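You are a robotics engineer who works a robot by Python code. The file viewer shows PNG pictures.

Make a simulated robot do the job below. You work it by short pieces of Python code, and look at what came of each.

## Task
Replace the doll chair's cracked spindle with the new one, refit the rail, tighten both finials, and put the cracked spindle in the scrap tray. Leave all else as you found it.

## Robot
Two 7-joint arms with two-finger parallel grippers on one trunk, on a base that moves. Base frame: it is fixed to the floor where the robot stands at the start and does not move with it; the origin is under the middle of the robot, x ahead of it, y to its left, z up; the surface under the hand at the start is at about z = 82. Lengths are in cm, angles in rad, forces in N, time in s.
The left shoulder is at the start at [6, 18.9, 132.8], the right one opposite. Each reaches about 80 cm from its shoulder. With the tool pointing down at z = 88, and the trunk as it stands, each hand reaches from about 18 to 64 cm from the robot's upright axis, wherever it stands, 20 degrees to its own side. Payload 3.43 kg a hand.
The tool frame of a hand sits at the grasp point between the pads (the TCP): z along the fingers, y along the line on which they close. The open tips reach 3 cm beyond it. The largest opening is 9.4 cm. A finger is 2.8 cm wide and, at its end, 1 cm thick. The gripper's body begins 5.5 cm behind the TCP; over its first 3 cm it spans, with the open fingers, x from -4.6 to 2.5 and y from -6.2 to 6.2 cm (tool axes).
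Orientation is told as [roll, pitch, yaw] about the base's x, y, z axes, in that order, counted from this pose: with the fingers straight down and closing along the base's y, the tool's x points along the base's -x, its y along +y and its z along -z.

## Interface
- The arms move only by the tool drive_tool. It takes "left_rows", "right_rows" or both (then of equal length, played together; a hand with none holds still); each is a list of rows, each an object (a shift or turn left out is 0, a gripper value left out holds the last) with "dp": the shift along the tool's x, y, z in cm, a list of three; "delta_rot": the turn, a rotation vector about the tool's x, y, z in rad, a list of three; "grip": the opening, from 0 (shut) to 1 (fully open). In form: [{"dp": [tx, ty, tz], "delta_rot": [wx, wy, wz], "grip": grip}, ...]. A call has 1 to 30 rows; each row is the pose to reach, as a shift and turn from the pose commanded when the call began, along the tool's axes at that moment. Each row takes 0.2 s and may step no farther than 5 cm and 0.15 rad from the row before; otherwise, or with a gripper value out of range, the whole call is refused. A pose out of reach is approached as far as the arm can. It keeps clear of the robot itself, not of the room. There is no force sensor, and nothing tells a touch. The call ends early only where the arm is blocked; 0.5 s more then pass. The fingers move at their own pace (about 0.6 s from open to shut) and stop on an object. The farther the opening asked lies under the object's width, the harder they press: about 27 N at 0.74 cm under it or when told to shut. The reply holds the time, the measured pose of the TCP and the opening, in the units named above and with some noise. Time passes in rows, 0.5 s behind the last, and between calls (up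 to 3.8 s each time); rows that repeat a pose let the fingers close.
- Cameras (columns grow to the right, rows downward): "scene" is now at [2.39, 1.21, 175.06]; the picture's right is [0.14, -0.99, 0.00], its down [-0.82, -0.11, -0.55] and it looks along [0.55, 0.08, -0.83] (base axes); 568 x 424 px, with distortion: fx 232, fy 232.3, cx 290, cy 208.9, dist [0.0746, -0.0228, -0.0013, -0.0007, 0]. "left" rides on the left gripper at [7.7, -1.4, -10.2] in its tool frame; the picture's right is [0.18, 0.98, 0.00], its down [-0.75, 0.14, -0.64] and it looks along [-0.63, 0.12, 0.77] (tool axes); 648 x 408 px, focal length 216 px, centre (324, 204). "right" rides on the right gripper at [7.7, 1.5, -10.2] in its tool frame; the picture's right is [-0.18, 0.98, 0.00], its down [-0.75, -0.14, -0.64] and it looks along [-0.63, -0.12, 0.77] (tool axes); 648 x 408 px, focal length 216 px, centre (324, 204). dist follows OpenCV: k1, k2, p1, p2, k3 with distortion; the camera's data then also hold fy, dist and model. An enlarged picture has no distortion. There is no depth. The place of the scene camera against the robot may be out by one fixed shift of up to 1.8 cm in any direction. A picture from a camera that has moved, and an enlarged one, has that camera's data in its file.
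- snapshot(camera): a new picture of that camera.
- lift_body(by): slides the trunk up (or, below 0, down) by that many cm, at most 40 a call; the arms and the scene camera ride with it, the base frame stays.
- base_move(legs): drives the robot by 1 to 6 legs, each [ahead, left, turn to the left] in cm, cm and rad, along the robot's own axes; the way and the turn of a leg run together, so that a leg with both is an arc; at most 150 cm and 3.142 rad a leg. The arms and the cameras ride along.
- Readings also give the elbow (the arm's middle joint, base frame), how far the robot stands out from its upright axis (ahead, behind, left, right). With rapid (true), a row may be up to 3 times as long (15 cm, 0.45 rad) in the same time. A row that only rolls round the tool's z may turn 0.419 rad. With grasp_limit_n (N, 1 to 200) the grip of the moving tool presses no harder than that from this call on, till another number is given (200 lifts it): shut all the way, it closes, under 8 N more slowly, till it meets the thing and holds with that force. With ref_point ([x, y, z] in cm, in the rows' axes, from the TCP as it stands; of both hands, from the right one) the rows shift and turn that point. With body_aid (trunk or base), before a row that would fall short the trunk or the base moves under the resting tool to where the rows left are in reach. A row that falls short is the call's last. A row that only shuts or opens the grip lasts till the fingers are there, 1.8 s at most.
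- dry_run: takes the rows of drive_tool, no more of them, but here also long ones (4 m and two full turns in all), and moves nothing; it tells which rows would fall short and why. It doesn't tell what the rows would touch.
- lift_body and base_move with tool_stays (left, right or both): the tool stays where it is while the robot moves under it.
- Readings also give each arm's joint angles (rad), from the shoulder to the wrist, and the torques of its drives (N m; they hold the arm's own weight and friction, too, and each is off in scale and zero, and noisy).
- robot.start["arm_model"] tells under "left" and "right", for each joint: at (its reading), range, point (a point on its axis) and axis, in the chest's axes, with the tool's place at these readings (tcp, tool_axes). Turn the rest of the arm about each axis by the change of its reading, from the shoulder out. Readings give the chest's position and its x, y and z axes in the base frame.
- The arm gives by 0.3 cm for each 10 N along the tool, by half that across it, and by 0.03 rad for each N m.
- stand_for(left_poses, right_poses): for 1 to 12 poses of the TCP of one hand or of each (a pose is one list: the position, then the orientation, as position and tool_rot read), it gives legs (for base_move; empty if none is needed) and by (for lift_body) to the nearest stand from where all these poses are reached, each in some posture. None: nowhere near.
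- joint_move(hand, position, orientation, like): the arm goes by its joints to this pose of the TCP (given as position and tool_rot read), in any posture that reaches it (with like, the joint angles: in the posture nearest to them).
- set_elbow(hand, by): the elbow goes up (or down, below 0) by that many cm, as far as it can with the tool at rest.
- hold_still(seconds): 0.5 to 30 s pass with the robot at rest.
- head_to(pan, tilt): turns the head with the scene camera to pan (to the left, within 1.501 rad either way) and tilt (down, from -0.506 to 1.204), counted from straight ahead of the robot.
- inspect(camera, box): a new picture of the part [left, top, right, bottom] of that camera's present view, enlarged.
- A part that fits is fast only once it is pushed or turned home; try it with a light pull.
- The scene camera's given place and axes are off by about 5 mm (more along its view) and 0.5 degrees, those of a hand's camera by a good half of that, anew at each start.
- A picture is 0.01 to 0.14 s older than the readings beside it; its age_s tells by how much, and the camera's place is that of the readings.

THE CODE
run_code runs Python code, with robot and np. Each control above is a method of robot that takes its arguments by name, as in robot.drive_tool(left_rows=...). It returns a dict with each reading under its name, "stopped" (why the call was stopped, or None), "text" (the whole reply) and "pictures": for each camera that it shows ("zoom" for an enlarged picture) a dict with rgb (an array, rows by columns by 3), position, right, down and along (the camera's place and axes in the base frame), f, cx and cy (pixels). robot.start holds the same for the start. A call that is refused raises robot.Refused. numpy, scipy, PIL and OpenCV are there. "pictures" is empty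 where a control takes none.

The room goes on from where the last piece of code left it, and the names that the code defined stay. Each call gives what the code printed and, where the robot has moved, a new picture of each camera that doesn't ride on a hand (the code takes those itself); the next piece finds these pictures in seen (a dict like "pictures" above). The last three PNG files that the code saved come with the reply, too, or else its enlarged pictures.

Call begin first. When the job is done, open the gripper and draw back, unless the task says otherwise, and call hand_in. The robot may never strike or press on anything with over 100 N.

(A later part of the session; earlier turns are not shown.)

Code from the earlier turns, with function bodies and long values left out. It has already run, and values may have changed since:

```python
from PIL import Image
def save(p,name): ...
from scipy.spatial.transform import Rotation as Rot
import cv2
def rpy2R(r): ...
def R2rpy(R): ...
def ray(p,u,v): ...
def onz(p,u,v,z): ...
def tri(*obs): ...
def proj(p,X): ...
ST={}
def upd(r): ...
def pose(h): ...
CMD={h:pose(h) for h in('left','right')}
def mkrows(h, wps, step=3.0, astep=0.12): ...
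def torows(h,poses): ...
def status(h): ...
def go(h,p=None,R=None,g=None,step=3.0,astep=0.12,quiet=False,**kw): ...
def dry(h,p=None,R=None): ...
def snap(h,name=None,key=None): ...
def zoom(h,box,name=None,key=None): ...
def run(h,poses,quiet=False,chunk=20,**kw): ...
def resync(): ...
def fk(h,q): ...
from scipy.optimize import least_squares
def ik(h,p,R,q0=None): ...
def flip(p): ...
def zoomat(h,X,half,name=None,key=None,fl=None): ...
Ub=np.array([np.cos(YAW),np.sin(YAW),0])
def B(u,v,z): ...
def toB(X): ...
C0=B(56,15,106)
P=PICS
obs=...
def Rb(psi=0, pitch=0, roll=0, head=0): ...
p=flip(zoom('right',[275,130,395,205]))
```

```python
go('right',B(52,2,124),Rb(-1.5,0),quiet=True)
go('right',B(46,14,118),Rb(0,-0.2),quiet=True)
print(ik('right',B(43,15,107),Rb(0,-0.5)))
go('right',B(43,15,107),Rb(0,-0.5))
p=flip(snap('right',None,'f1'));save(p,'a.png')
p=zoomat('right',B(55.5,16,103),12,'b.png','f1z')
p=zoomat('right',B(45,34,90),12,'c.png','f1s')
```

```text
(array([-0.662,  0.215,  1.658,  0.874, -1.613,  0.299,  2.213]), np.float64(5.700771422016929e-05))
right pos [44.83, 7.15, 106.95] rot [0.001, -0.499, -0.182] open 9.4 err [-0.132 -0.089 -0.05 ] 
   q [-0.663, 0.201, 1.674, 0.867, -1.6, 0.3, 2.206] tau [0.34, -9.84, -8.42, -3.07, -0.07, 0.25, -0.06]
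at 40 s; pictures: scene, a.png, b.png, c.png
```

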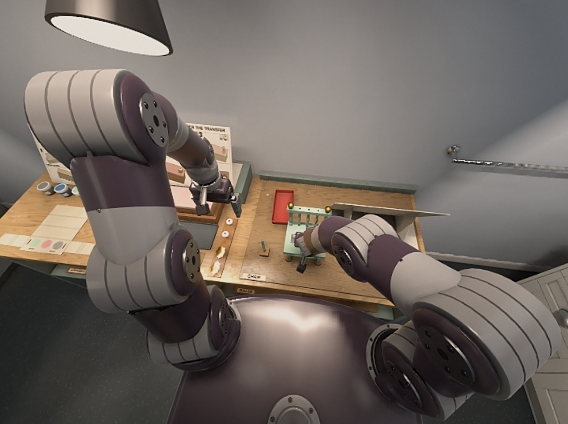

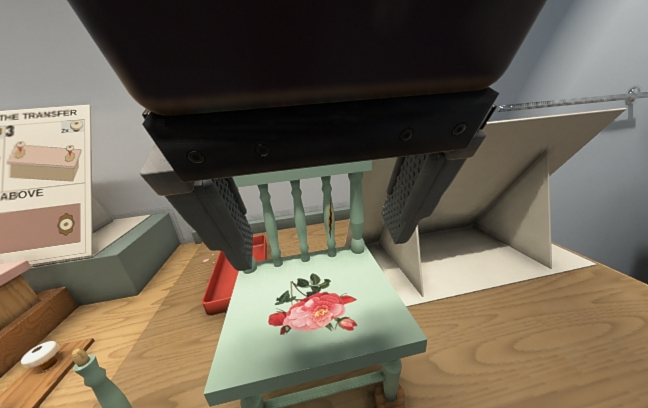

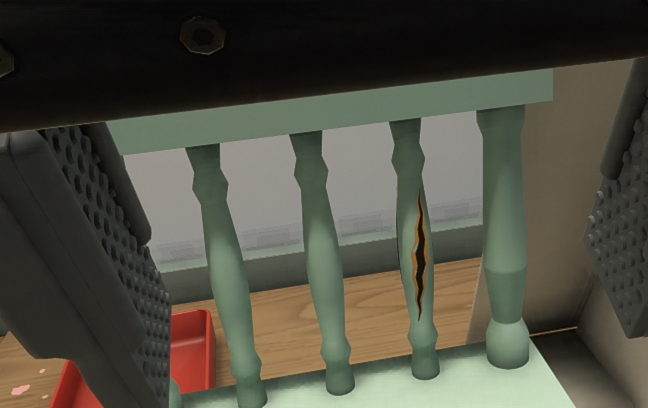

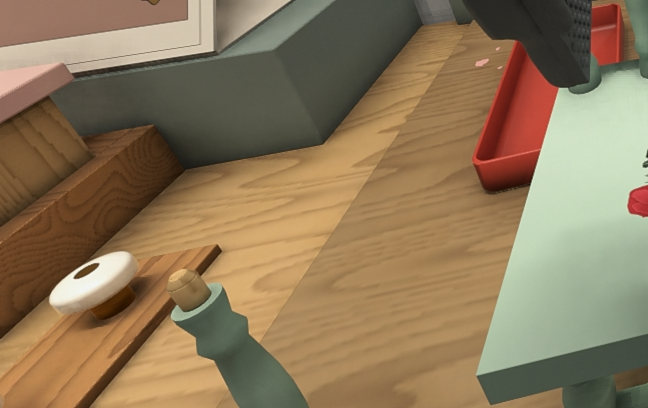

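```python
print(ik('right',B(43,17,114),Rb(0,-0.55)))
go('right',B(43,17,114),Rb(0,-0.55))
p=zoomat('right',B(55.5,16,106),11,'a.png','f2z')
p=zoomat('right',B(45,34,90),14,'b.png','f2s')
p=zoomat('right',B(44,16,86),14,'c.png','f2f')
```

```text
(array([-0.73 ,  0.027,  1.509,  1.136, -1.465,  0.357,  2.107]), np.float64(3.95802195321292e-06))
right pos [45.33, 9.21, 113.92] rot [0.0, -0.549, -0.179] open 9.4 err [ 0.018  0.002 -0.08 ] 
   q [-0.73, 0.059, 1.457, 1.183, -1.536, 0.354, 2.185] tau [0.48, -9.11, -9.78, -3.41, 0.04, 0.32, -0.13]
at 41 s; pictures: scene, a.png, b.png, c.png
```

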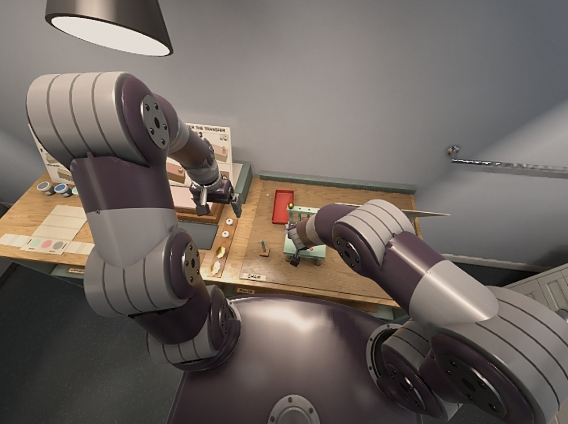

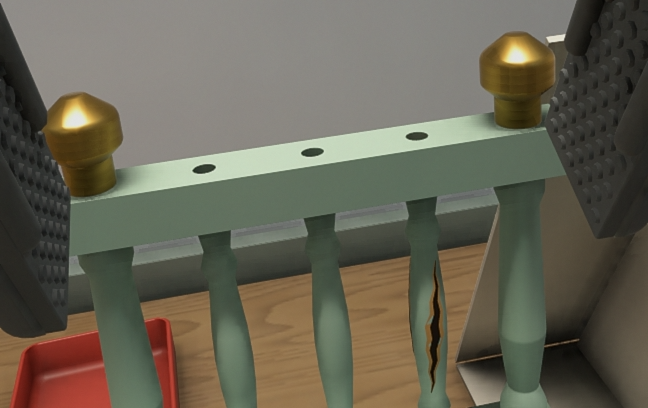

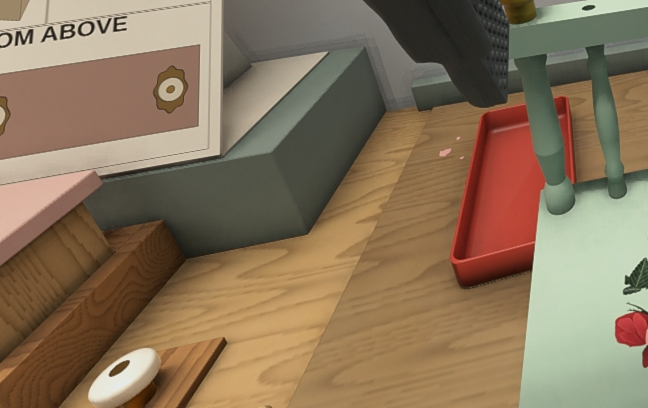

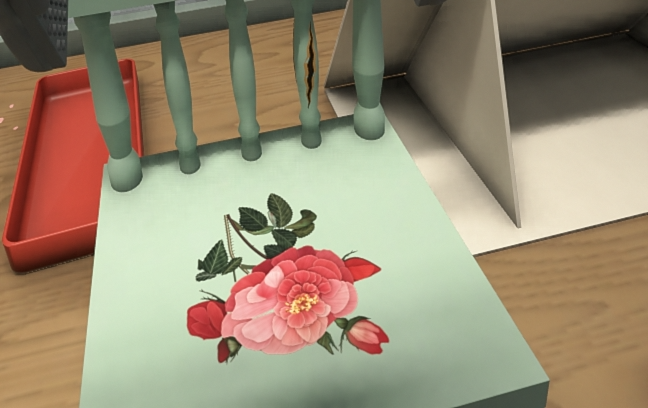

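```python
from scipy import ndimage as ndi
def holefit(p,u,v,r=24):
    im=p['rgb'].astype(float); H,W=im.shape[:2]
    x0,y0=int(max(0,u-r)),int(max(0,v-r)); sub=im[y0:int(v+r),x0:int(u+r)]
    s=4; sub=cv2.resize(sub,None,fx=s,fy=s,interpolation=cv2.INTER_CUBIC)
    g=sub[...,1]; yy,xx=np.mgrid[:g.shape[0],:g.shape[1]]
    d=np.hypot(xx/s+x0-u,yy/s+y0-v)
    bg=np.median(g[(d>r*0.7)&(d<r*0.9)]); fg=np.percentile(g[d<r*0.45],25)
    m=(g<(bg+fg)/2)|(sub[...,0]>sub[...,1]); lab,n=ndi.label(m)
    ids=lab[d<4]; ids=ids[ids>0]; k=np.bincount(ids).argmax(); m=ndi.binary_fill_holes(lab==k)
    c=max(cv2.findContours(m.astype(np.uint8),cv2.RETR_EXTERNAL,cv2.CHAIN_APPROX_NONE)[0],key=len)
    (cx,cy),(a,b),ang=cv2.fitEllipse(c)
    return (cx+.5)/s+x0,(cy+.5)/s+y0,a/s,b/s
obs['hL'].append(('f2z',204,168.5));obs['hM'].append(('f2z',312,152));obs['hR'].append(('f2z',417,136))
OB={}
for k in('hL','hM','hR'):
    OB[k]=[]
    for a,u,v in obs[k]:
        f=holefit(P[a],u,v); print(k,a,u,v,np.round(f,1)); OB[k].append((a,f[0],f[1]))
OB['card0']=obs['card0']+[('f2z',457,361)][:0]
OB['seatFL']=[('v3',21,230),('r6',395,4.5),('f1s',477,376)]
OB['seatFR']=[('v4',567.5,153.5),('r6',266,36),('f2f',549,380)]
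OB['railFR']=[('r6z',591,160),('v2',566,186),('f1z',553,70)][:2]
OB['stem']=[('v3',226,259),('v4',404,343),('f2f',226,215)]
CAL={'right':np.zeros(6),'left':np.zeros(6),'scene':np.zeros(6)}
def corr(p,c=None):
    h=p.get('hand','scene'); c=CAL[h] if c is None else c
    s=-1 if p.get('flipped') else 1
    A=np.array([s*p['right'],s*p['down'],p['along']]).T
    U,_,Vt=np.linalg.svd(A); A=U@Vt
    A2=A@Rot.from_rotvec(c[3:]).as_matrix()
    q=dict(p); q['position']=p['position']+A@c[:3]; q['right']=s*A2[:,0]; q['down']=s*A2[:,1]; q['along']=A2[:,2]
    return q
def bundle(h,OB,sp=0.04,sr=0.0012,verbose=True):
    keys=list(OB); pics=sorted({a for k in keys for a,_,_ in OB[k]})
    X0=np.array([tri(*[(P[a],u,v) for a,u,v in OB[k]])[0] for k in keys])
    def f(x):
        c=x[:6]; X=x[6:6+3*len(keys)].reshape(-1,3); N=x[6+3*len(keys):].reshape(-1,6)
        cams={a:corr(P[a],(c if P[a].get('hand')==h else CAL[P[a].get('hand','scene')])+N[i]) for i,a in enumerate(pics)}
        res=[]
        for i,k in enumerate(keys):
            for a,u,v in OB[k]: res+=list((proj(cams[a],X[i])-[u,v])/(0.6 if k[0]=='h' else 1.3))
        return np.r_[res,c[:3]/0.25,c[3:]/0.005,(N[:,:3]/sp).ravel(),(N[:,3:]/sr).ravel()]
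    s=least_squares(f,np.r_[np.zeros(6),X0.ravel(),np.zeros(6*len(pics))],x_scale='jac')
    cov=np.linalg.inv(s.jac.T@s.jac); sd=np.sqrt(np.diag(cov))
    print('cost',s.cost,'cal',s.x[:3],s.x[3:6]*1000,'sd',sd[:3],sd[3:6]*1000)
    X=s.x[6:6+3*len(keys)].reshape(-1,3)
    if verbose:
        for i,k in enumerate(keys): print(k,toB(X[i]),sd[6+3*i:9+3*i])
        print(np.abs(s.x[6+3*len(keys):].reshape(-1,6)).max(0))
    return s.x[:6],dict(zip(keys,X))
c,XX=bundle('right',OB)
```

```text
hL r6z 147.5 200.5 [147.4 200.6  24.1  28.9]
hL v2 171.5 229.5 [171.4 229.5  23.7  27.2]
hL v3 259.5 92 [259.2  92.3  15.9  17.8]
hL v4 317 330.5 [317.  331.   23.   26.9]
hL f2z 204 168.5 [204.2 169.    8.3  22.6]
hM r6z 278 178 [278.3 178.4  24.2  27.4]
hM v2 287.5 206 [287.8 206.4  24.1  25.1]
hM v3 294.5 167 [294.8 167.5  18.8  19.6]
hM v4 327.5 216 [327.7 216.3  20.5  21.5]
hM f2z 312 152 [312.4 152.3   7.7  21.7]
hR r6z 405 156.5 [404.8 157.1  23.5  26.8]
hR v2 399.5 184 [399.6 184.2  23.   24.8]
hR v3 337 257 [337.2 257.   21.4  22.9]
hR v4 336.5 123 [336.5 123.3  17.7  18.4]
hR f2z 417 136 [416.9 136.2   7.2  21.3]
cost 4.588194706262032 cal [-0.066  0.047 -0.092] [-0.82  -3.619 -3.5  ] sd [0.06  0.12  0.178] [2.477 2.826 3.252]
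hL [ 55.459  19.646 108.057] [0.039 0.043 0.121]
hM [ 55.491  16.038 108.049] [0.034 0.034 0.122]
hR [ 55.522  12.427 108.046] [0.035 0.036 0.123]
card0 [74.081  6.266 83.636] [0.222 0.158 0.476]
seatFL [41.888 24.618 94.883] [0.098 0.096 0.131]
seatFR [42.046  7.401 95.086] [0.101 0.103 0.15 ]
railFR [ 54.503   7.209 108.029] [0.092 0.116 0.267]
stem [51.744 18.03  95.112] [0.063 0.058 0.138]
[0.022 0.016 0.012 0.001 0.    0.   ]
at 41 s; pictures: none, as the robot has not moved
```

```python
CAL['right']=c
def onu(p,u,v,U):
    o,d=ray(corr(p),u,v); t=(U-o@Ub)/(d@Ub); return toB(o+t*d)
def onzb(p,u,v,z): return toB(onz(corr(p),u,v,z))
def trib(*o):
    x,e=tri(*[(corr(P[a] if isinstance(a,str) else a),u,v) for a,u,v in o]); return toB(x),e
p=P['f2z']
for n,(u,v) in dict(topR=(517,33),RknobL_up=(480,58),RknobL_lo=(481,80),RknobR_up=(555,55),RknobR_lo=(555,76),RneckL=(495,100),RneckR=(541,97),RneckL0=(495,121),RneckR0=(541,119),topL=(76,94),LknobR_up=(121,119),LknobR_lo=(123,139),LknobL_lo=(49,148),LneckR0=(115,184),LneckL0=(69,191)).items(): print(n,onu(p,u,v,55.5))
print('rail front',onu(p,312,170,54.45),onu(p,318,216,54.45))
p=P['f1z']
for n,(u,v) in dict(topl=(389,122),topr=(421,118),neckl=(393,141),neckr=(419,139),beadl=(392,161),beadr=(425,157),n2l=(398,182),n2r=(421,180),bellyl=(399,260),bellyr=(434,256),n3l=(412,325),n3r=(433,323),b2l=(408,338),b2r=(438,336),botl=(412,372),botr=(439,370),postl=(487,360),postr=(529,356)).items(): print(n,onu(p,u,v,55.5))
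print('rail',onu(p,553,70,54.5),onu(p,553,100,54.5))
print('new tip',trib(('f1s',182,276),('r6',477,18),('r5',497,85)))
```

```text
topR [ 55.5     8.839 111.174]
RknobL_up [ 55.5    10.141 110.491]
RknobL_lo [ 55.5    10.133 109.716]
RknobR_up [ 55.5     7.514 110.222]
RknobR_lo [ 55.5     7.516 109.474]
RneckL [ 55.5     9.666 108.928]
RneckR [ 55.5     8.024 108.789]
RneckL0 [ 55.5     9.688 108.164]
RneckR0 [ 55.5     8.032 107.979]
topL [ 55.5    23.139 111.174]
LknobR_up [ 55.5    21.948 110.156]
LknobR_lo [ 55.5    22.006 109.48 ]
LknobL_lo [ 55.5    24.286 109.54 ]
LneckR0 [ 55.5    22.525 107.983]
LneckL0 [ 55.5    23.978 107.985]
rail front [ 54.45   16.22  107.884] [ 54.45   16.194 106.219]
topl [ 55.5    13.136 105.874]
topr [ 55.5    11.95  105.872]
neckl [ 55.5    13.053 105.147]
neckr [ 55.5    12.083 105.094]
beadl [ 55.5    13.159 104.39 ]
beadr [ 55.5    11.909 104.374]
n2l [ 55.5    13.006 103.54 ]
n2r [ 55.5    12.128 103.494]
bellyl [ 55.5    13.246 100.322]
bellyr [ 55.5    11.845 100.264]
n3l [55.5   12.965 97.32 ]
n3r [55.5   12.091 97.252]
b2l [55.5   13.179 96.741]
b2r [55.5   11.924 96.598]
botl [55.5   13.144 95.068]
botr [55.5   11.99  94.934]
postl [55.5    9.886 95.017]
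postr [55.5    8.021 94.85 ]
rail [ 54.5     7.29  107.256] [ 54.5     7.293 106.181]
new tip (array([44.953, 33.414, 97.936]), array([0.134, 0.035, 0.128]))
at 41 s; pictures: none, as the robot has not moved
```

```python
go('right',B(44,8,121),Rb(0,0),quiet=True)
go('right',B(42,-8,121),Rb(0,0))
go('left',B(50,22,122),Rb(0,0))
zoomat('left',C0,11,'a.png','w1')
go('left',B(56,17,121),Rb(0,0),quiet=True); zoomat('left',C0,11,None,'w2')
go('left',B(55,18,121),Rb(-1.3,0),quiet=True); zoomat('left',C0,12,'b.png','w3')
go('left',B(55,17,121),Rb(1.3,0),quiet=True); zoomat('left',C0,12,'c.png','w4')
```

```text
right pos [39.77, -15.32, 120.88] rot [0.001, -0.001, -0.177] open 9.4 err [-0.18 -0.09 -0.12] 
   q [0.117, 0.607, -0.03, 2.204, 0.007, 0.356, -0.124] tau [0.48, -11.38, -7.08, -2.47, 0.12, -0.11, -0.08]
left pos [53.05, 12.56, 121.93] rot [0.001, 0.0, -0.178] open 9.45 err [-0.03  -0.346 -0.07 ] 
   q [-0.274, 0.621, 0.246, 1.613, 0.0, 0.661, 0.274] tau [0.1, -13.41, -8.1, -3.75, 0.02, 0.01, 0.02]
at 57 s; pictures: scene, a.png, b.png, c.png
```

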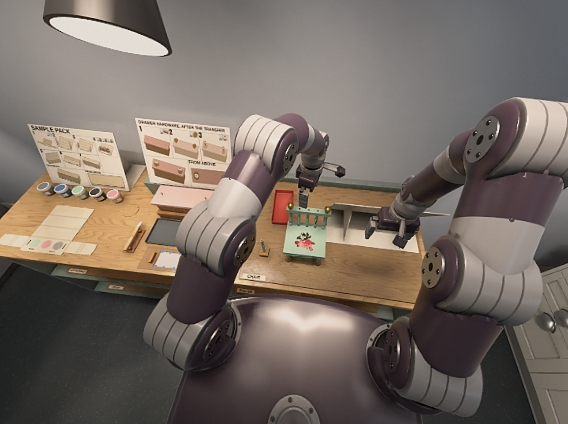

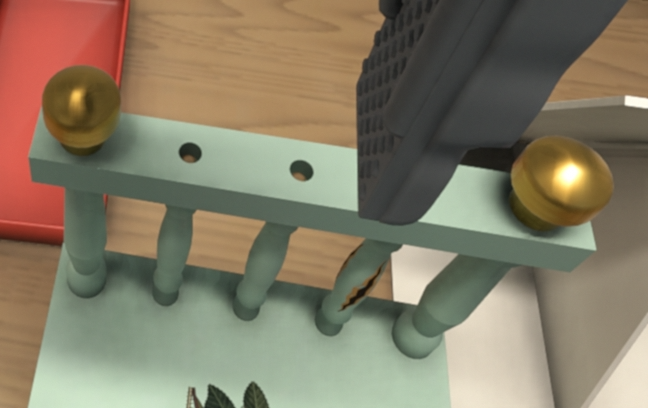

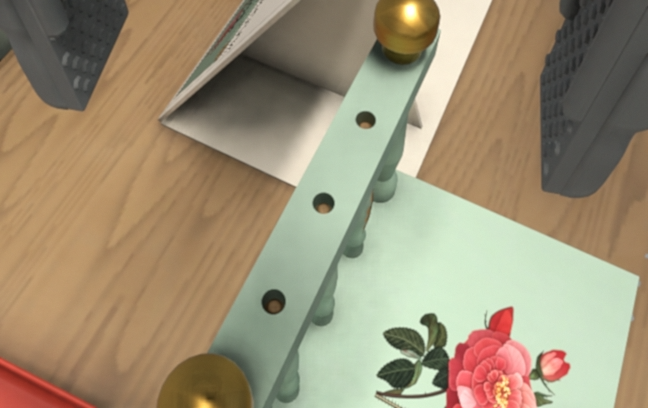

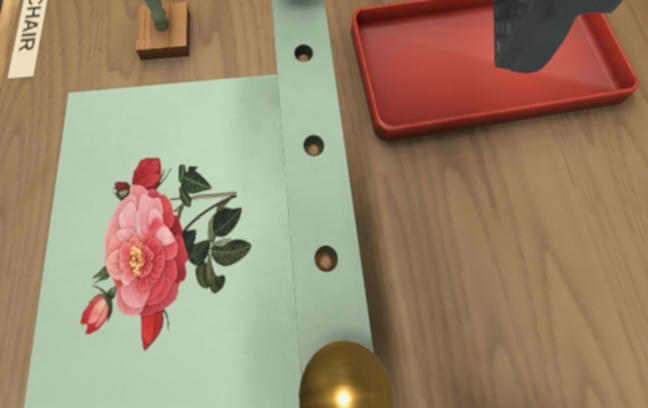

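```python
N0=B(45,33.4,92)
go('left',B(46,33,112+6),Rb(1.3,0),quiet=True)
go('left',B(45,33,108),Rb(1.3,0),quiet=True); zoomat('left',N0,9,None,'n1'); zoomat('left',B(48,24,86),14,'b.png','n1f')
go('left',B(43,34,108),Rb(0,0),quiet=True); zoomat('left',N0,9,'a.png','n2')
go('left',B(45,36,108),Rb(-1.3,0),quiet=True); zoomat('left',N0,9,'c.png','n3'); 
OL={k:[] for k in('hL','hM','hR')}
for k in OL:
    for a in('w1','w2','w3','w4'):
        u,v=proj(P[a],XX[k])
        if a=='w1' and k=='hR': continue
        try:
            f=holefit(P[a],u,v); print(k,a,round(u),round(v),np.round(f,1)); 
            if 10<f[3]<35: OL[k].append((a,f[0],f[1]))
        except Exception as e: print(k,a,e)
```

```text
hL w1 191 167 [190.1 153.2  21.2  25. ]
hL w2 182 174 [182.8 162.2  22.6  24.8]
hL w3 275 313 [273.5 302.   23.9  25.3]
hL w4 299 64 [303.7  53.1  18.8  20.3]
hM w1 304 185 [301.6 171.1  21.2  26.3]
hM w2 293 194 [292.  182.3  23.9  24.6]
hM w3 325 211 [323.6 203.3  21.   21.7]
hM w4 309 159 [313.8 145.8  22.6  23. ]
hR w2 407 214 [405.4 203.   23.6  26.6]
hR w3 366 126 [365.7 120.1  17.5  19.7]
hR w4 321 276 [326.5 262.1  23.3  28.9]
at 65 s; pictures: scene, b.png, a.png, c.png
```

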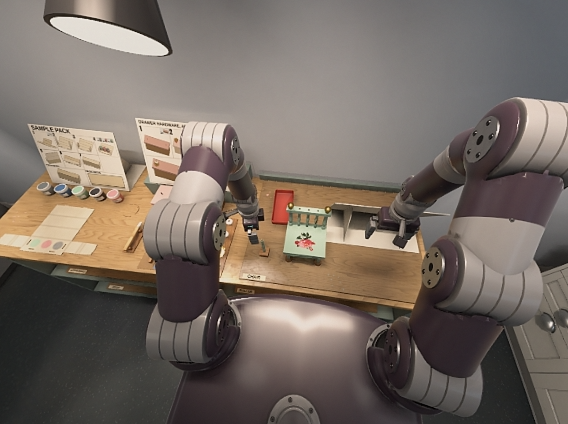

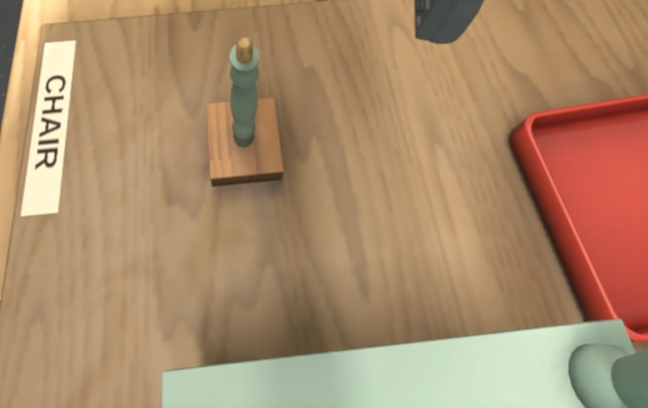

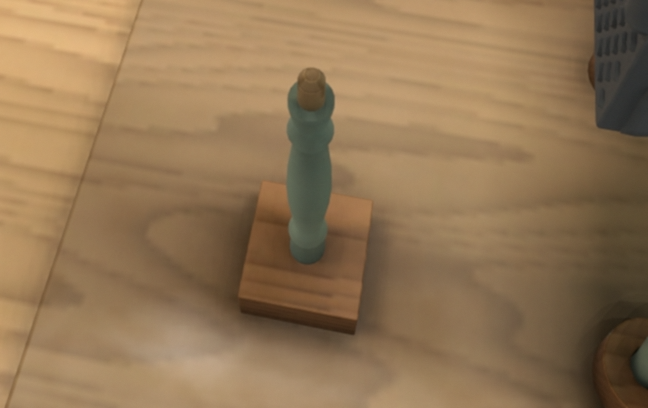

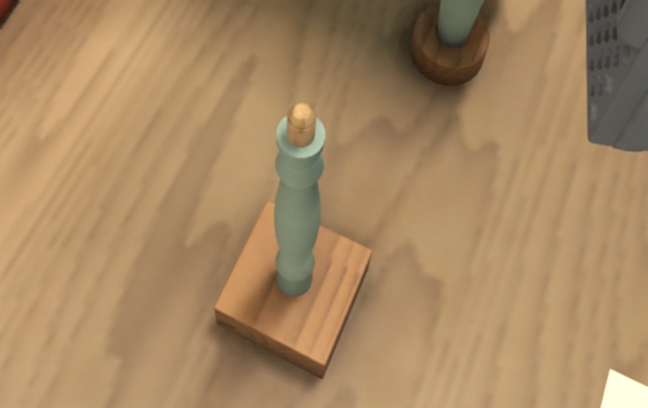

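```python
OL['hR']=[o for o in OL['hR'] if o[0]!='w4']+[('w4',326.2,258.7)]
OJ={k:list(v) for k,v in OB.items()}
for k in OL: OJ[k]+=OL[k]
OJ['seatFL']+=[('w4',68.5,93),('n1f',162.5,371)]
OJ['seatFR']+=[('w3',639,277)]
OJ['stem']+=[('w4',236,194),('w3',377,394.5),('w1',191,387)]
OJ['card0']+=[('w3',159,122)]
OJ['blkFL']=[('n2',238.5,296),('n3',325,366),('n1f',207.5,103)]
OJ['blkFR']=[('n2',357,319),('n3',372,252),('n1f',210,180)]
OJ['blkBR']=[('n2',372.5,200),('n3',269,201),('n1f',283,173)]
OJ['blkBL']=[('n2',263,181.5),('n3',215.5,309),('n1f',275,98)]
OJ['tip']=[('n2',312,75),('n3',302,110),('n1f',244.5,42),('f1s',180,275)]
def bundle2(OB,sp=0.03,sr=0.001):
    keys=list(OB); pics=sorted({a for k in keys for a,_,_ in OB[k]})
    X0=np.array([tri(*[(P[a],u,v) for a,u,v in OB[k]])[0] for k in keys]); n=len(keys)
    def f(x):
        cc={'right':x[:6],'left':x[6:12]}; X=x[12:12+3*n].reshape(-1,3); N=x[12+3*n:].reshape(-1,6)
        cams={a:corr(P[a],cc[P[a]['hand']]+N[i]) for i,a in enumerate(pics)}
        res=[]
        for i,k in enumerate(keys):
            for a,u,v in OB[k]: res+=list((proj(cams[a],X[i])-[u,v])/(0.6 if k[0]=='h' else 1.3))
        return np.r_[res,x[:3]/0.25,x[3:6]/0.005,x[6:9]/0.25,x[9:12]/0.005,(N[:,:3]/sp).ravel(),(N[:,3:]/sr).ravel()]
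    s=least_squares(f,np.r_[np.zeros(12),X0.ravel(),np.zeros(6*len(pics))],x_scale='jac')
    sd=np.sqrt(np.diag(np.linalg.inv(s.jac.T@s.jac)))
    print('cost',s.cost,len(s.fun)-len(s.x))
    for j in(0,6): print('cal',s.x[j:j+3],s.x[j+3:j+6]*1000,'sd',sd[j:j+3],sd[j+3:j+6]*1000)
    X=s.x[12:12+3*n].reshape(-1,3)
    for i,k in enumerate(keys): print(k,toB(X[i]),sd[12+3*i:15+3*i])
    print(np.abs(s.x[12+3*n:].reshape(-1,6)).max(0))
    return s.x[:6],s.x[6:12],dict(zip(keys,X))
cr,cl,XX=bundle2(OJ)
```

```text
cost 32.132741007703 89
cal [ 0.01  -0.029  0.074] [-0.629 -6.475  0.958] sd [0.043 0.081 0.079] [2.029 1.797 1.975]
cal [-0.027 -0.324 -0.174] [0.143 1.962 2.753] sd [0.044 0.083 0.088] [2.231 1.787 2.186]
hL [ 55.525  19.676 107.964] [0.02  0.019 0.083]
hM [ 55.536  16.079 107.946] [0.02  0.019 0.083]
hR [ 55.548  12.482 107.936] [0.022 0.023 0.083]
card0 [73.946  6.264 83.699] [0.161 0.127 0.372]
seatFL [41.993 24.632 94.92 ] [0.038 0.038 0.094]
seatFR [42.094  7.573 95.04 ] [0.059 0.067 0.115]
railFR [ 54.508   7.276 107.908] [0.083 0.108 0.245]
stem [51.811 18.103 95.104] [0.036 0.033 0.113]
blkFL [43.499 35.969 85.18 ] [0.044 0.042 0.188]
blkFR [43.515 32.022 85.104] [0.042 0.042 0.189]
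blkBR [47.424 32.023 85.192] [0.051 0.044 0.191]
blkBL [47.433 35.965 85.074] [0.053 0.043 0.193]
tip [45.46  33.986 97.616] [0.034 0.032 0.102]
[0.057 0.045 0.022 0.002 0.001 0.001]
at 65 s; pictures: none, as the robot has not moved
```

```python
CAL['right']=cr;CAL['left']=cl
FR=np.array([55.56,8.89]);FL=np.array([55.51,23.27])
def stb(h):
    p,R=pose(h); print(h,'B',toB(p),'tilt(u,v)',toB(R[:,2])[:2],'psi',round(psi_of(R),3),'open',ST[h+'_opening'],'cmd-meas',toB(CMD[h][0]-p),'q',ST[h+'_joint angles'],'tau',ST[h+'_joint torques'])
def psi_of(R):
    y=toB(R[:,1]); return np.arctan2(-y[0],y[1])
def settle(h,p,R,n=5,tol=0.035,rtol=0.003,verbose=False,**kw):
    p=np.array(p,float)
    for i in range(n):
        pm,Rm=pose(h); e=p-pm; er=Rot.from_matrix(R@Rm.T).as_rotvec()
        if verbose: print('  settle',toB(e),er)
        if np.linalg.norm(e)<tol and np.linalg.norm(er)<rtol: break
        if np.linalg.norm(e)>1.0: print('settle: big error',e); break
        run(h,[(CMD[h][0]+0.8*e,Rot.from_rotvec(0.8*er).as_matrix()@CMD[h][1],None)],quiet=True,**kw)
    return toB(p-pose(h)[0])
def goto(h,p,R,g=None,verbose=False,**kw):
    go(h,p,R,g,quiet=True,**kw); e=settle(h,p,R,verbose=verbose); stb(h); return e
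go('left',B(42,30,116),Rb(0,0),quiet=True)
print(ik('left',B(44,22,114),Rb(0,-0.6,head=-0.6)))
go('left',B(44,22,114),Rb(0,-0.6,head=-0.6))
go('right',B(*FR,120),Rb(0),g=0.45,quiet=True)
goto('right',B(*FR,115.5),Rb(0),verbose=True)
zoomat('left',B(*FR,110),7,'a.png','o1')
zoomat('right',B(*FR,110),6,'b.png','o2')
```

```text
(array([-0.184,  0.46 ,  0.735,  1.956, -0.409, -0.61 , -0.007]), np.float64(6.373697039684392e-06))
left pos [46.97, 13.88, 114.12] rot [0.002, -0.6, -0.775] open 9.45 err [-0.202 -0.076  0.12 ] 
   q [-0.197, -0.206, 1.681, 1.288, 2.262, 0.286, -2.618] tau [0.94, -7.52, -8.04, -3.35, 0.17, 0.66, -0.02]
  settle [0.065 0.026 0.24 ] [-0.002 -0.001  0.001]
  settle [-0.015 -0.039  0.07 ] [-0.003  0.001  0.001]
  settle [-0.021 -0.121 -0.16 ] [-0.003  0.001  0.001]
  settle [ 0.075 -0.145 -0.08 ] [ 0.006 -0.     0.003]
  settle [ 0.028  0.06  -0.03 ] [-0.001 -0.001 -0.006]
right B [ 55.56    8.845 115.55 ] tilt(u,v) [-0.003  0.002] psi 0.001 open 4.28 cmd-meas [ 0.106 -0.129 -0.018] q [-0.271, 1.077, -0.115, 1.501, 0.003, 0.679, 0.267] tau [0.63, -15.88, -9.88, -4.08, 0.16, 0.05, -0.09]
at 76 s; pictures: scene, a.png, b.png
```

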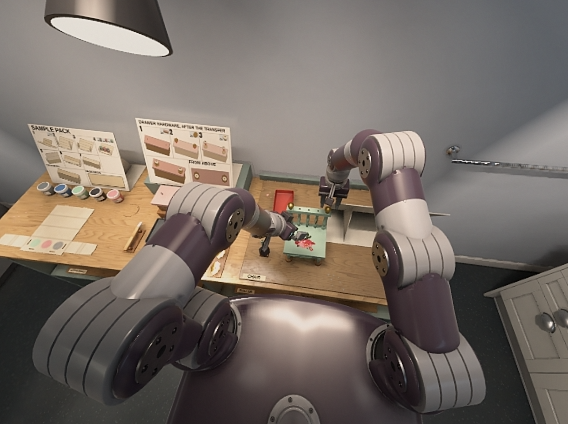

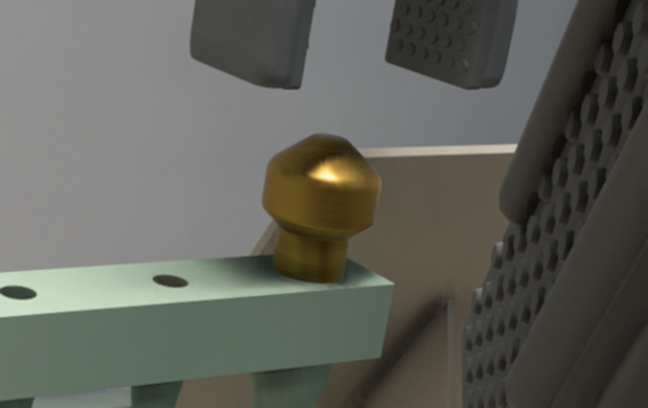

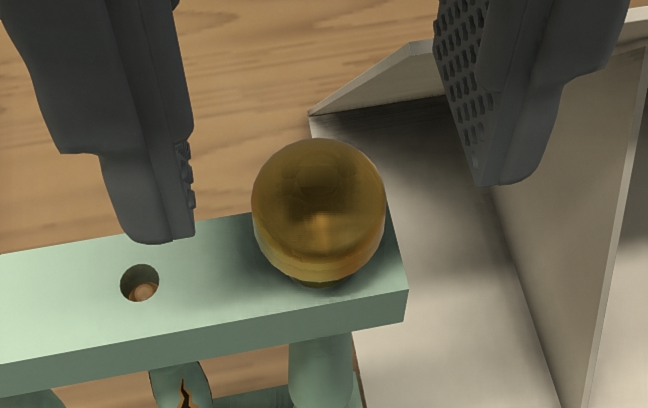

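```python
def overlay(p,polys,name,col=(255,0,0)):
    q=corr(p); im=np.ascontiguousarray(p['rgb'].astype(np.uint8)).copy()
    for pl in polys:
        pts=np.array([proj(q,x) for x in pl])-0.5
        cv2.polylines(im,[np.round(pts*16).astype(np.int32)],False,col,1,cv2.LINE_AA,4)
    Image.fromarray(im).save(name)
def circ(c,r,n=32): return [B(c[0]+r*np.cos(t),c[1]+r*np.sin(t),c[2]) for t in np.linspace(0,2*np.pi,n+1)]
def fingers(h,w=None,pr=None):
    p,R=pose(h) if pr is None else pr; w=ST[h+'_opening'] if w is None else w
    return [[p+R@np.array([x,s*w/2,z]) for x,z in((1.4,0),(1.4,3),(-1.4,3),(-1.4,0))] for s in(1,-1)]+[[p+R@np.array([0,s*w/2,z]) for z in (0,3)] for s in(1,-1)]
def finial(c,z0=107.95): return [circ((*c,z0),0.77),circ((*c,z0+1.55),1.2),circ((*c,z0+2.3),1.2),circ((*c,z0+3.15),0.3)]
overlay(P['o1'],fingers('right')+finial(FR),'a.png')
overlay(P['o2'],fingers('right')+finial(FR),'b.png')
```

```text
at 76 s; pictures: a.png, b.png
```

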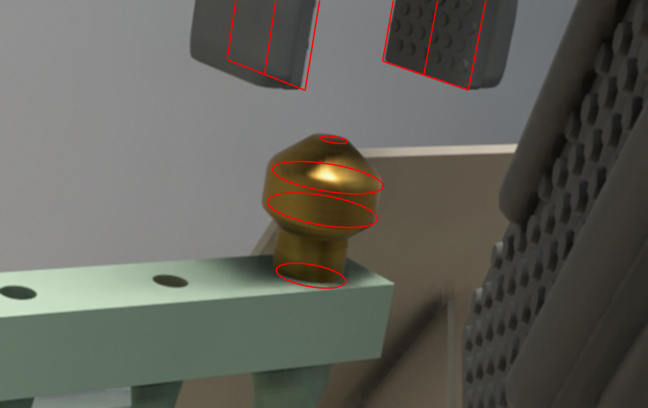

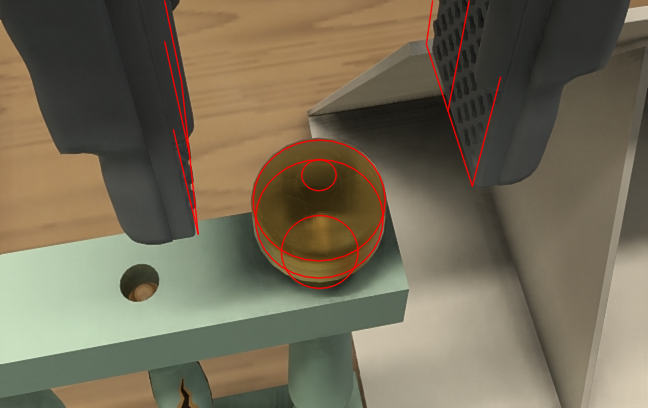

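```python
PSI={'right':0.,'left':0.}
def spin(h,dpsi,dz=0,rate=0.14,quiet=True,**kw):
    p,R=CMD[h]; n=max(1,int(np.ceil(abs(dpsi)/rate)))
    poses=[(p+np.array([0,0,dz*i/n]),R@Rot.from_euler('z',-dpsi*i/n).as_matrix(),None) for i in range(1,n+1)]
    run(h,poses,quiet=True,chunk=kw.pop('chunk',20),**kw); PSI[h]+=dpsi
    if not quiet: stb(h)
def grip(h,g,**kw):
    p,R=CMD[h]; run(h,[(p,R,g)],quiet=True,**kw)
spin('right',-2.5,rate=0.3,chunk=7)
goto('right',B(*FR,111.6),Rb(-2.5),step=1.0,verbose=True)
zoomat('left',B(*FR,110),7,'a.png','o3')
grip('right',0.0); stb('right')
for i in range(4):
    spin('right',0.1,rate=0.05,quiet=False)
zoomat('left',B(*FR,110),7,'b.png','o4')
```

```text
settle [-0.024 -0.162  0.06 ] [ 0.002  0.    -0.001]
  settle [ 0.15   0.001 -0.08 ] [ 0.002  0.    -0.001]
  settle [-0.012 -0.058  0.02 ] [-0.006 -0.001 -0.   ]
  settle [ 0.003  0.086 -0.06 ] [0.004 0.005 0.002]
  settle [-0.055  0.015 -0.03 ] [ 0.001 -0.004  0.   ]
right B [ 55.576   8.868 111.64 ] tilt(u,v) [-0.001  0.004] psi -2.499 open 4.28 cmd-meas [ 0.035 -0.072 -0.112] q [-0.272, 1.124, -0.019, 1.417, 0.005, 0.618, 2.766] tau [0.45, -16.1, -9.95, -3.94, 0.1, -0.02, -0.09]
right B [ 55.64    8.849 111.63 ] tilt(u,v) [-0.002  0.003] psi -2.499 open 2.33 cmd-meas [-0.03  -0.053 -0.102] q [-0.272, 1.126, -0.021, 1.414, 0.005, 0.621, 2.765] tau [-0.03, -16.5, -9.38, -3.47, 0.22, 0.01, -0.1]
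right B [ 55.63    8.908 111.48 ] tilt(u,v) [-0.004  0.003] psi -2.409 open 2.33 cmd-meas [-0.019 -0.113  0.048] q [-0.272, 1.126, -0.019, 1.412, 0.005, 0.623, 2.674] tau [0.11, -16.95, -9.33, -3.16, 0.09, 0.02, -0.16]
right B [ 55.61    8.904 111.5  ] tilt(u,v) [-0.002  0.002] psi -2.307 open 2.33 cmd-meas [ 0.001 -0.109  0.028] q [-0.272, 1.124, -0.016, 1.41, 0.003, 0.625, 2.574] tau [0.37, -16.44, -9.81, -3.58, 0.21, 0.05, -0.16]
right B [ 55.572   8.888 111.52 ] tilt(u,v) [-0.002  0.002] psi -2.204 open 2.33 cmd-meas [ 0.038 -0.092  0.008] q [-0.274, 1.119, -0.012, 1.412, 0.003, 0.621, 2.475] tau [0.2, -16.32, -9.22, -3.06, 0.21, 0.24, -0.2]
right B [ 55.596   8.871 111.51 ] tilt(u,v) [0.001 0.004] psi -2.106 open 2.33 cmd-meas [ 0.015 -0.076  0.018] q [-0.272, 1.119, -0.01, 1.41, 0.005, 0.62, 2.372] tau [0.41, -16.45, -9.53, -3.45, 0.1, -0.09, -0.19]
at 85 s; pictures: scene, a.png, b.png
```

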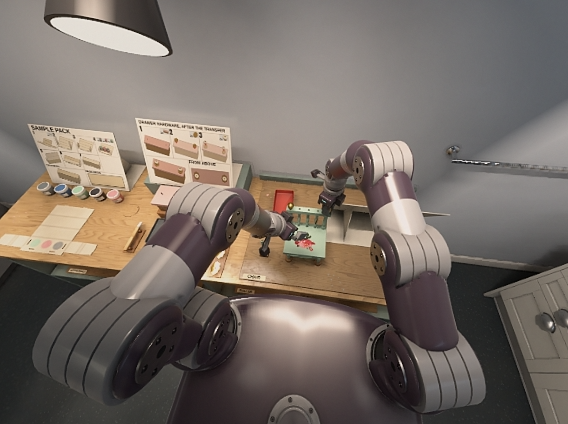

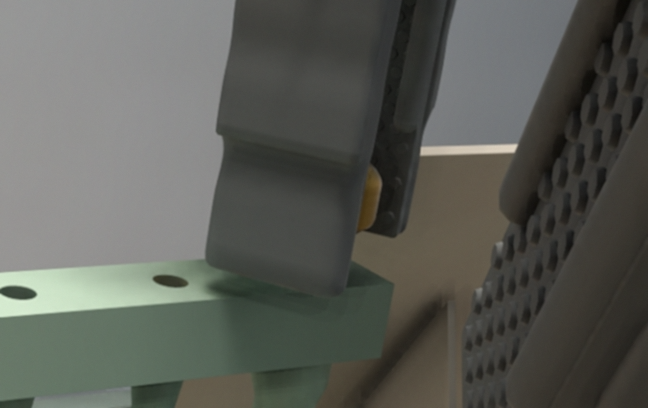

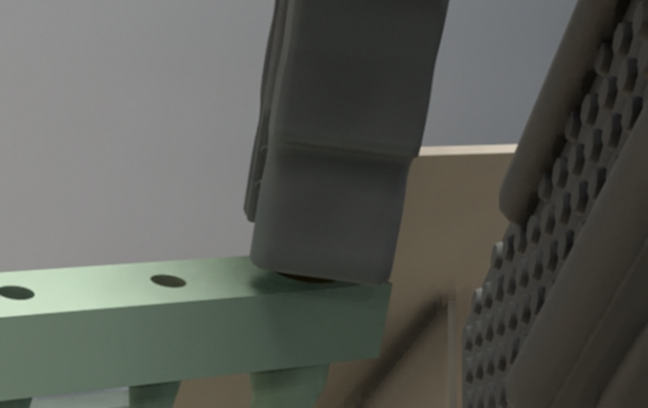

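```python
def brief(h,tag=''):
    p,R=pose(h); print(tag,'B',np.round(toB(p),2),'psi',round(psi_of(R),3),'cmdpsi',round(psi_of(CMD[h][1]),3),'open',ST[h+'_opening'],'c-m',np.round(toB(CMD[h][0]-p),2),'q7',ST[h+'_joint angles'][6],'tau',ST[h+'_joint torques'])
for i in range(6):
    spin('right',0.85,dz=0.03); brief('right')
zoomat('left',B(*FR,110),7,'a.png','o5')
```

```text
B [ 55.47   8.79 111.58] psi -1.254 cmdpsi -1.25 open 2.33 c-m [ 0.14  0.01 -0.02] q7 1.518 tau [0.13, -16.68, -9.4, -3.21, 0.25, 0.14, -0.15]
 B [ 55.54   8.88 111.55] psi -0.398 cmdpsi -0.4 open 2.33 c-m [ 0.07 -0.09  0.04] q7 0.668 tau [-0.05, -16.09, -8.97, -3.05, 0.4, 0.16, -0.1]
 B [ 55.6    8.91 111.55] psi 0.449 cmdpsi 0.45 open 2.33 c-m [ 0.01 -0.12  0.07] q7 -0.178 tau [0.21, -15.41, -8.92, -3.21, 0.01, -0.21, -0.12]
 B [ 55.58   8.87 111.56] psi 1.304 cmdpsi 1.3 open 2.33 c-m [ 0.03 -0.07  0.09] q7 -1.031 tau [0.35, -16.59, -9.37, -3.13, 0.12, 0.01, -0.1]
 B [ 55.59   8.87 111.58] psi 2.152 cmdpsi 2.15 open 2.33 c-m [ 0.02 -0.07  0.1 ] q7 -1.885 tau [0.42, -16.34, -10.1, -3.77, 0.21, -0.18, -0.13]
 B [ 55.68   8.78 111.64] psi 3.001 cmdpsi 3.0 open 2.33 c-m [-0.07  0.02  0.07] q7 -2.733 tau [0.45, -16.36, -10.0, -4.08, 0.16, -0.1, -0.1]
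at 96 s; pictures: scene, a.png
```

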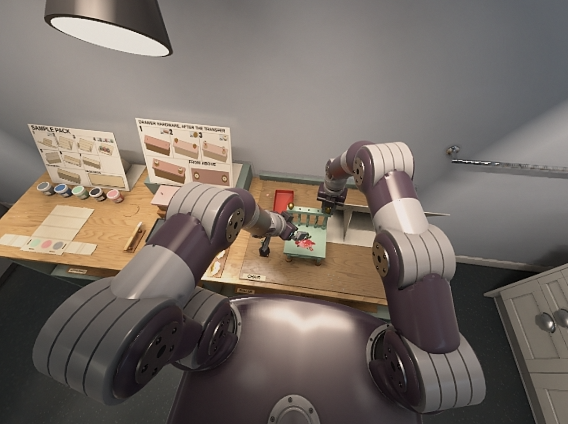

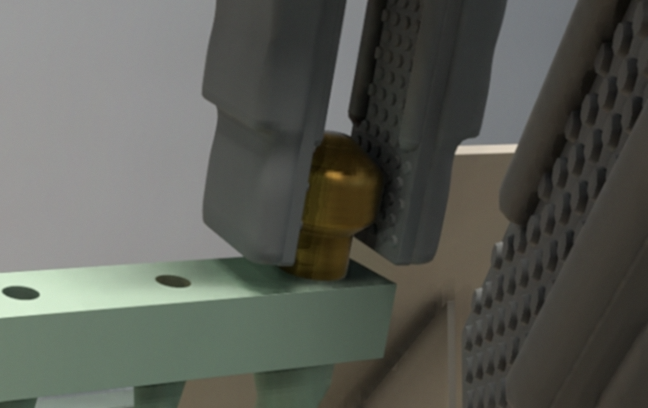

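```python
def dzmove(h,dz,n=2,**kw):
    p,R=CMD[h]; run(h,[(p+np.array([0,0,dz*i/n]),R,None) for i in range(1,n+1)],quiet=True,**kw)
def cmp(a,b,box,name,s=3):
    x0,y0,x1,y1=box
    im=np.hstack([cv2.resize(np.ascontiguousarray((P[k] if isinstance(k,str) else k)['rgb'][y0:y1,x0:x1]).astype(np.uint8),None,fx=s,fy=s,interpolation=cv2.INTER_CUBIC) for k in ([a]+(b if isinstance(b,list) else [b]))])
    Image.fromarray(im).save(name)
dzmove('right',0.25); brief('right')
zoomat('left',B(*FR,110),7,None,'o6')
dzmove('right',-0.25); brief('right')
cmp('o1',['o5','o6'],(240,110,410,380),'a.png',2)
```

```text
B [ 55.59   8.82 111.72] psi 3.001 cmdpsi 3.0 open 2.33 c-m [ 0.02 -0.03  0.24] q7 -2.73 tau [1.24, -19.05, -11.86, -4.74, 0.08, -0.19, -0.13]
 B [ 55.64   8.87 111.67] psi 3.0 cmdpsi 3.0 open 2.33 c-m [-0.03 -0.07  0.04] q7 -2.731 tau [-0.78, -17.14, -9.74, -3.51, 0.25, -0.1, -0.05]
at 97 s; pictures: scene, a.png
```

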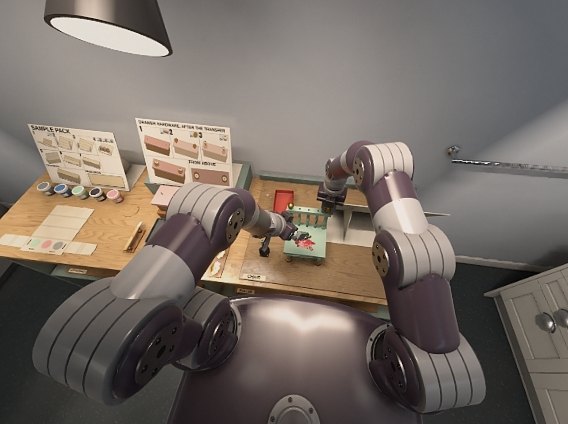

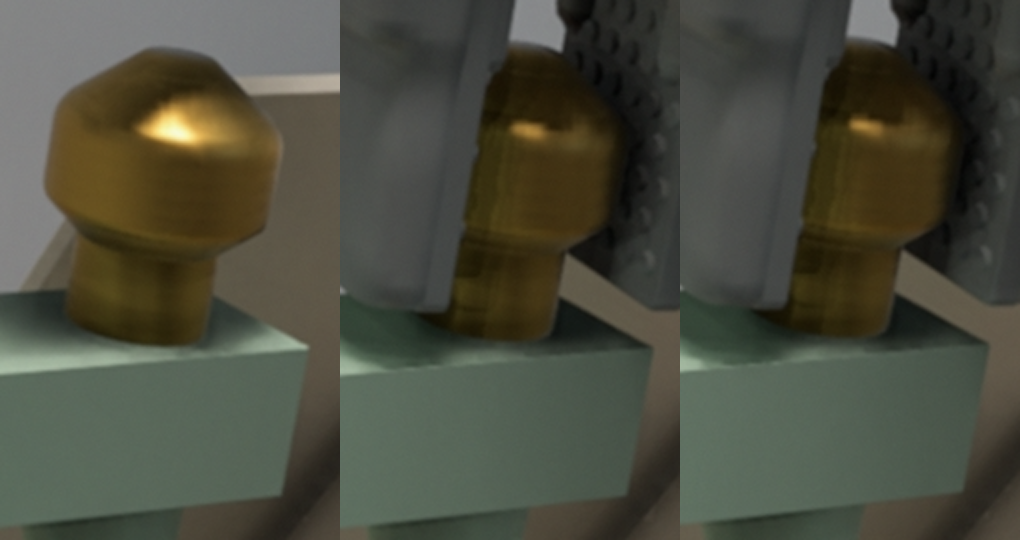

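```python
def lifttest(h,dz=0.25,pic=None):
    z0=pose(h)[0][2]; t0=np.array(ST[h+'_joint torques'])
    dzmove(h,dz); z1=pose(h)[0][2]; t1=np.array(ST[h+'_joint torques'])
    print('lift test: rose',round(z1-z0,2),'of',dz,'dtau',(t1-t0)[1:4])
    if pic: pic()
    dzmove(h,-dz); return z1-z0
def unscrew(h,c,z,psi0,psi1,dz=0.09):
    grip(h,0.42)
    cur=psi_of(CMD[h][1]); 
    spin(h,psi0-PSI[h],rate=0.4,chunk=7)
    go(h,B(*c,z),Rb(psi0),quiet=True); settle(h,B(*c,z),Rb(psi0),n=3,tol=0.06,rtol=0.006); brief(h,'pre')
    grip(h,0.0); brief(h,'shut')
    for i in range(3):
        spin(h,(psi1-psi0)/3,dz=dz/3); brief(h)
PSI['right']=3.0
unscrew('right',(55.58,8.87),111.62,-2.6,3.1)
lifttest('right',pic=lambda:zoomat('left',B(*FR,110),7,None,'o7'))
cmp('o1',['o6','o7'],(240,110,410,380),'a.png',2)
```

```text
pre B [ 55.55   8.9  111.63] psi -2.596 cmdpsi -2.594 open 3.93 c-m [0.14 0.05 0.12] q7 2.869 tau [0.84, -16.74, -9.92, -3.65, 0.19, -0.1, -0.14]
shut B [ 55.59   8.86 111.62] psi -2.596 cmdpsi -2.594 open 2.32 c-m [0.1  0.1  0.13] q7 2.866 tau [-0.04, -16.5, -9.79, -3.7, 0.24, -0.01, -0.11]
 B [ 55.51   8.92 111.68] psi -0.693 cmdpsi -0.694 open 2.32 c-m [0.18 0.04 0.1 ] q7 0.967 tau [0.38, -17.39, -10.36, -3.84, 0.2, 0.04, -0.05]
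 B [ 55.71   8.98 111.81] psi 1.201 cmdpsi 1.206 open 2.32 c-m [-0.02 -0.03 -0.  ] q7 -0.925 tau [0.51, -17.55, -10.76, -4.28, 0.13, 0.03, -0.09]
 B [ 55.72   9.04 111.82] psi 3.105 cmdpsi 3.106 open 2.32 c-m [-0.03 -0.08  0.02] q7 -2.824 tau [-0.26, -16.07, -9.3, -3.23, 0.45, -0.12, -0.11]
lift test: rose -0.04 of 0.25 dtau [-1.84 -2.32 -1.5 ]
at 115 s; pictures: scene, a.png
```

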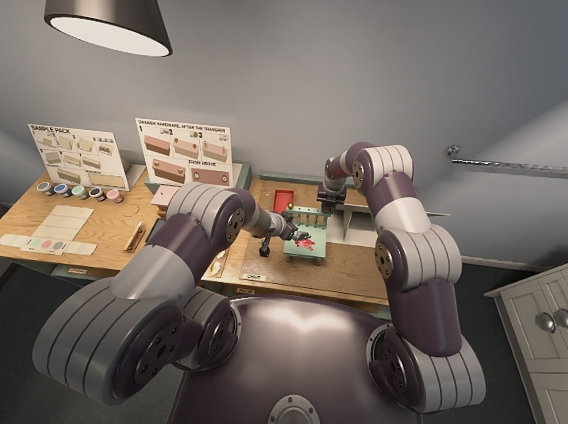

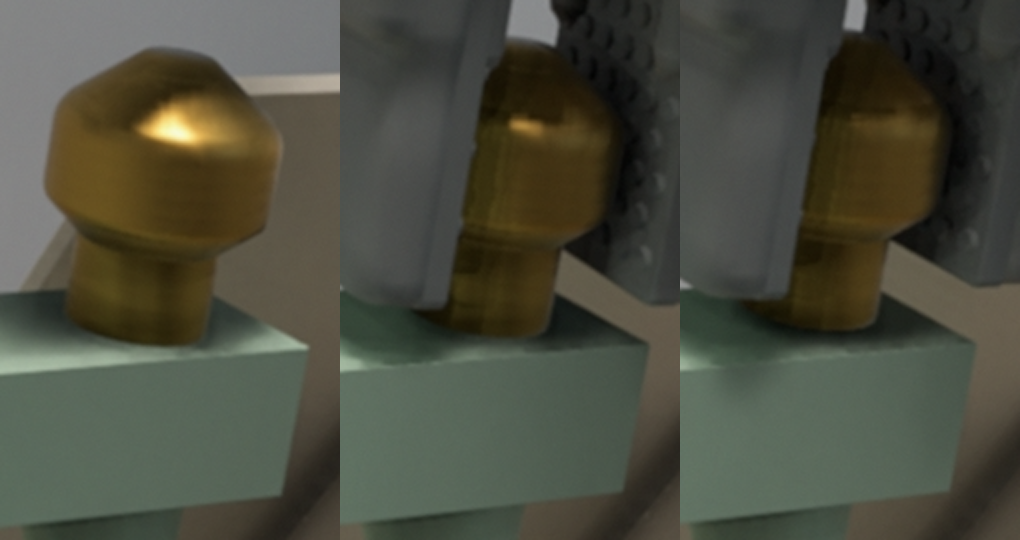

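```python
def unscrew(h,c,z,psi0,psi1,dz=0.09,n=3):
    grip(h,0.42)
    go(h,B(*c,z),None,quiet=True)
    spin(h,psi0-PSI[h],rate=0.4,chunk=7)
    go(h,B(*c,z),Rb(psi0),quiet=True); brief(h,'pre')
    grip(h,0.0)
    for i in range(n):
        spin(h,(psi1-psi0)/n,dz=dz/n)
    brief(h,'end')
NS={'R':2}
for k in range(2):
    unscrew('right',FR,111.55+0.09*NS['R'],-2.6,3.1); NS['R']+=1
    d=lifttest('right',pic=lambda:zoomat('left',B(*FR,110),7,None,'o%d'%(8+k)))
    if d>0.16: print('free?'); break
cmp('o7',['o%d'%(8+i) for i in range(k+1)],(240,110,410,380),'a.png',2)
```

```text
pre B [ 55.46   9.   111.81] psi -2.597 cmdpsi -2.6 open 3.9 c-m [ 0.1  -0.11 -0.08] q7 2.862 tau [0.66, -16.27, -10.09, -3.9, 0.15, -0.04, -0.14]
end B [ 55.57   8.87 111.86] psi 3.102 cmdpsi 3.1 open 2.3 c-m [-0.01  0.02 -0.04] q7 -2.829 tau [0.08, -14.36, -8.77, -3.25, 0.17, -0.02, -0.11]
lift test: rose 0.12 of 0.25 dtau [-3.59 -2.61 -1.23]
pre B [ 55.61   9.04 111.7 ] psi -2.598 cmdpsi -2.6 open 3.94 c-m [-0.05 -0.15  0.12] q7 2.876 tau [0.65, -15.83, -10.17, -3.97, 0.1, -0.05, -0.13]
end B [ 55.53   9.01 111.86] psi 3.103 cmdpsi 3.1 open 2.33 c-m [ 0.03 -0.12  0.05] q7 -2.827 tau [-0.01, -15.46, -9.78, -3.6, 0.15, 0.26, -0.1]
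lift test: rose 0.37 of 0.25 dtau [-0.3  -0.3  -0.17]
free?
at 149 s; pictures: scene, a.png
```

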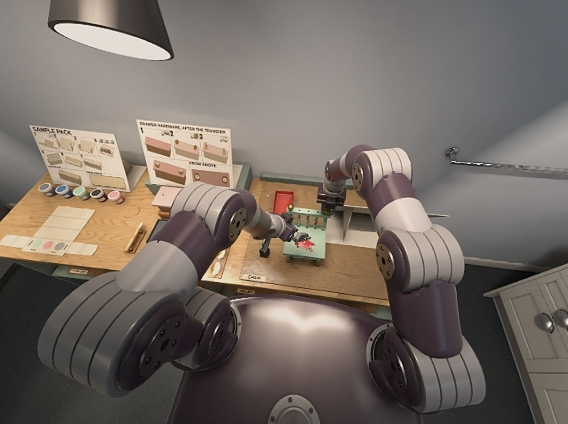

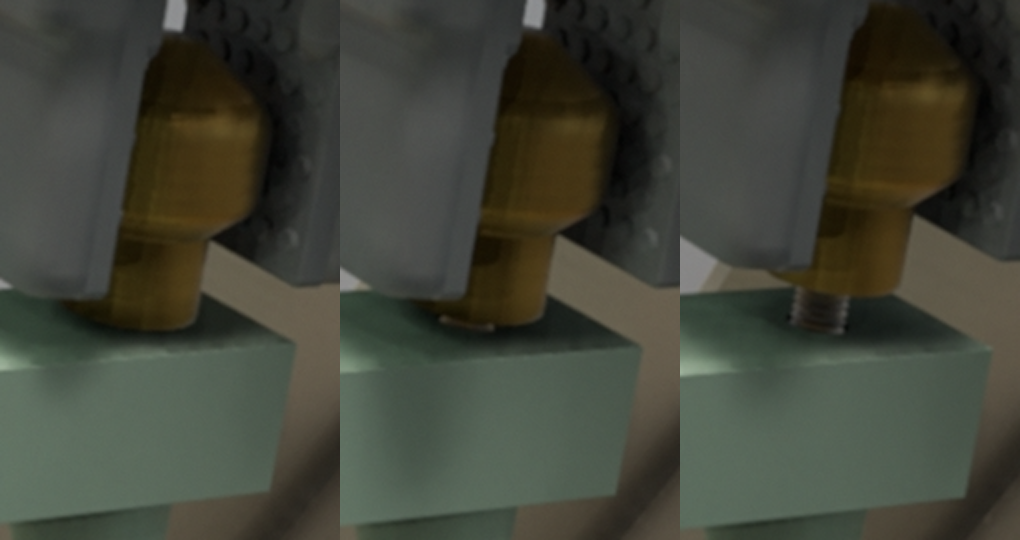

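```python
dzmove('right',1.0,n=5); brief('right')
zoomat('left',B(*FR,110),7,'a.png','o10')
dzmove('right',1.5,n=5); brief('right')
zoomat('left',B(*FR,110.5),7,'b.png','o11'); P['o11']['other']=pose('right')
print(ST['chest position'],ST['trunk travel left (down, up)'])
```

```text
B [ 55.48   8.93 112.96] psi 3.097 cmdpsi 3.1 open 2.33 c-m [ 0.08 -0.04 -0.05] q7 -2.824 tau [0.62, -15.72, -10.25, -4.02, 0.08, -0.01, -0.07]
 B [ 55.58   9.02 114.4 ] psi 3.097 cmdpsi 3.1 open 2.33 c-m [-0.02 -0.13  0.01] q7 -2.824 tau [0.43, -16.31, -9.92, -3.8, 0.12, -0.08, -0.09]
[5.34, 13.97, 141.98] [-99.0, 0.0]
at 152 s; pictures: scene, a.png, b.png
```

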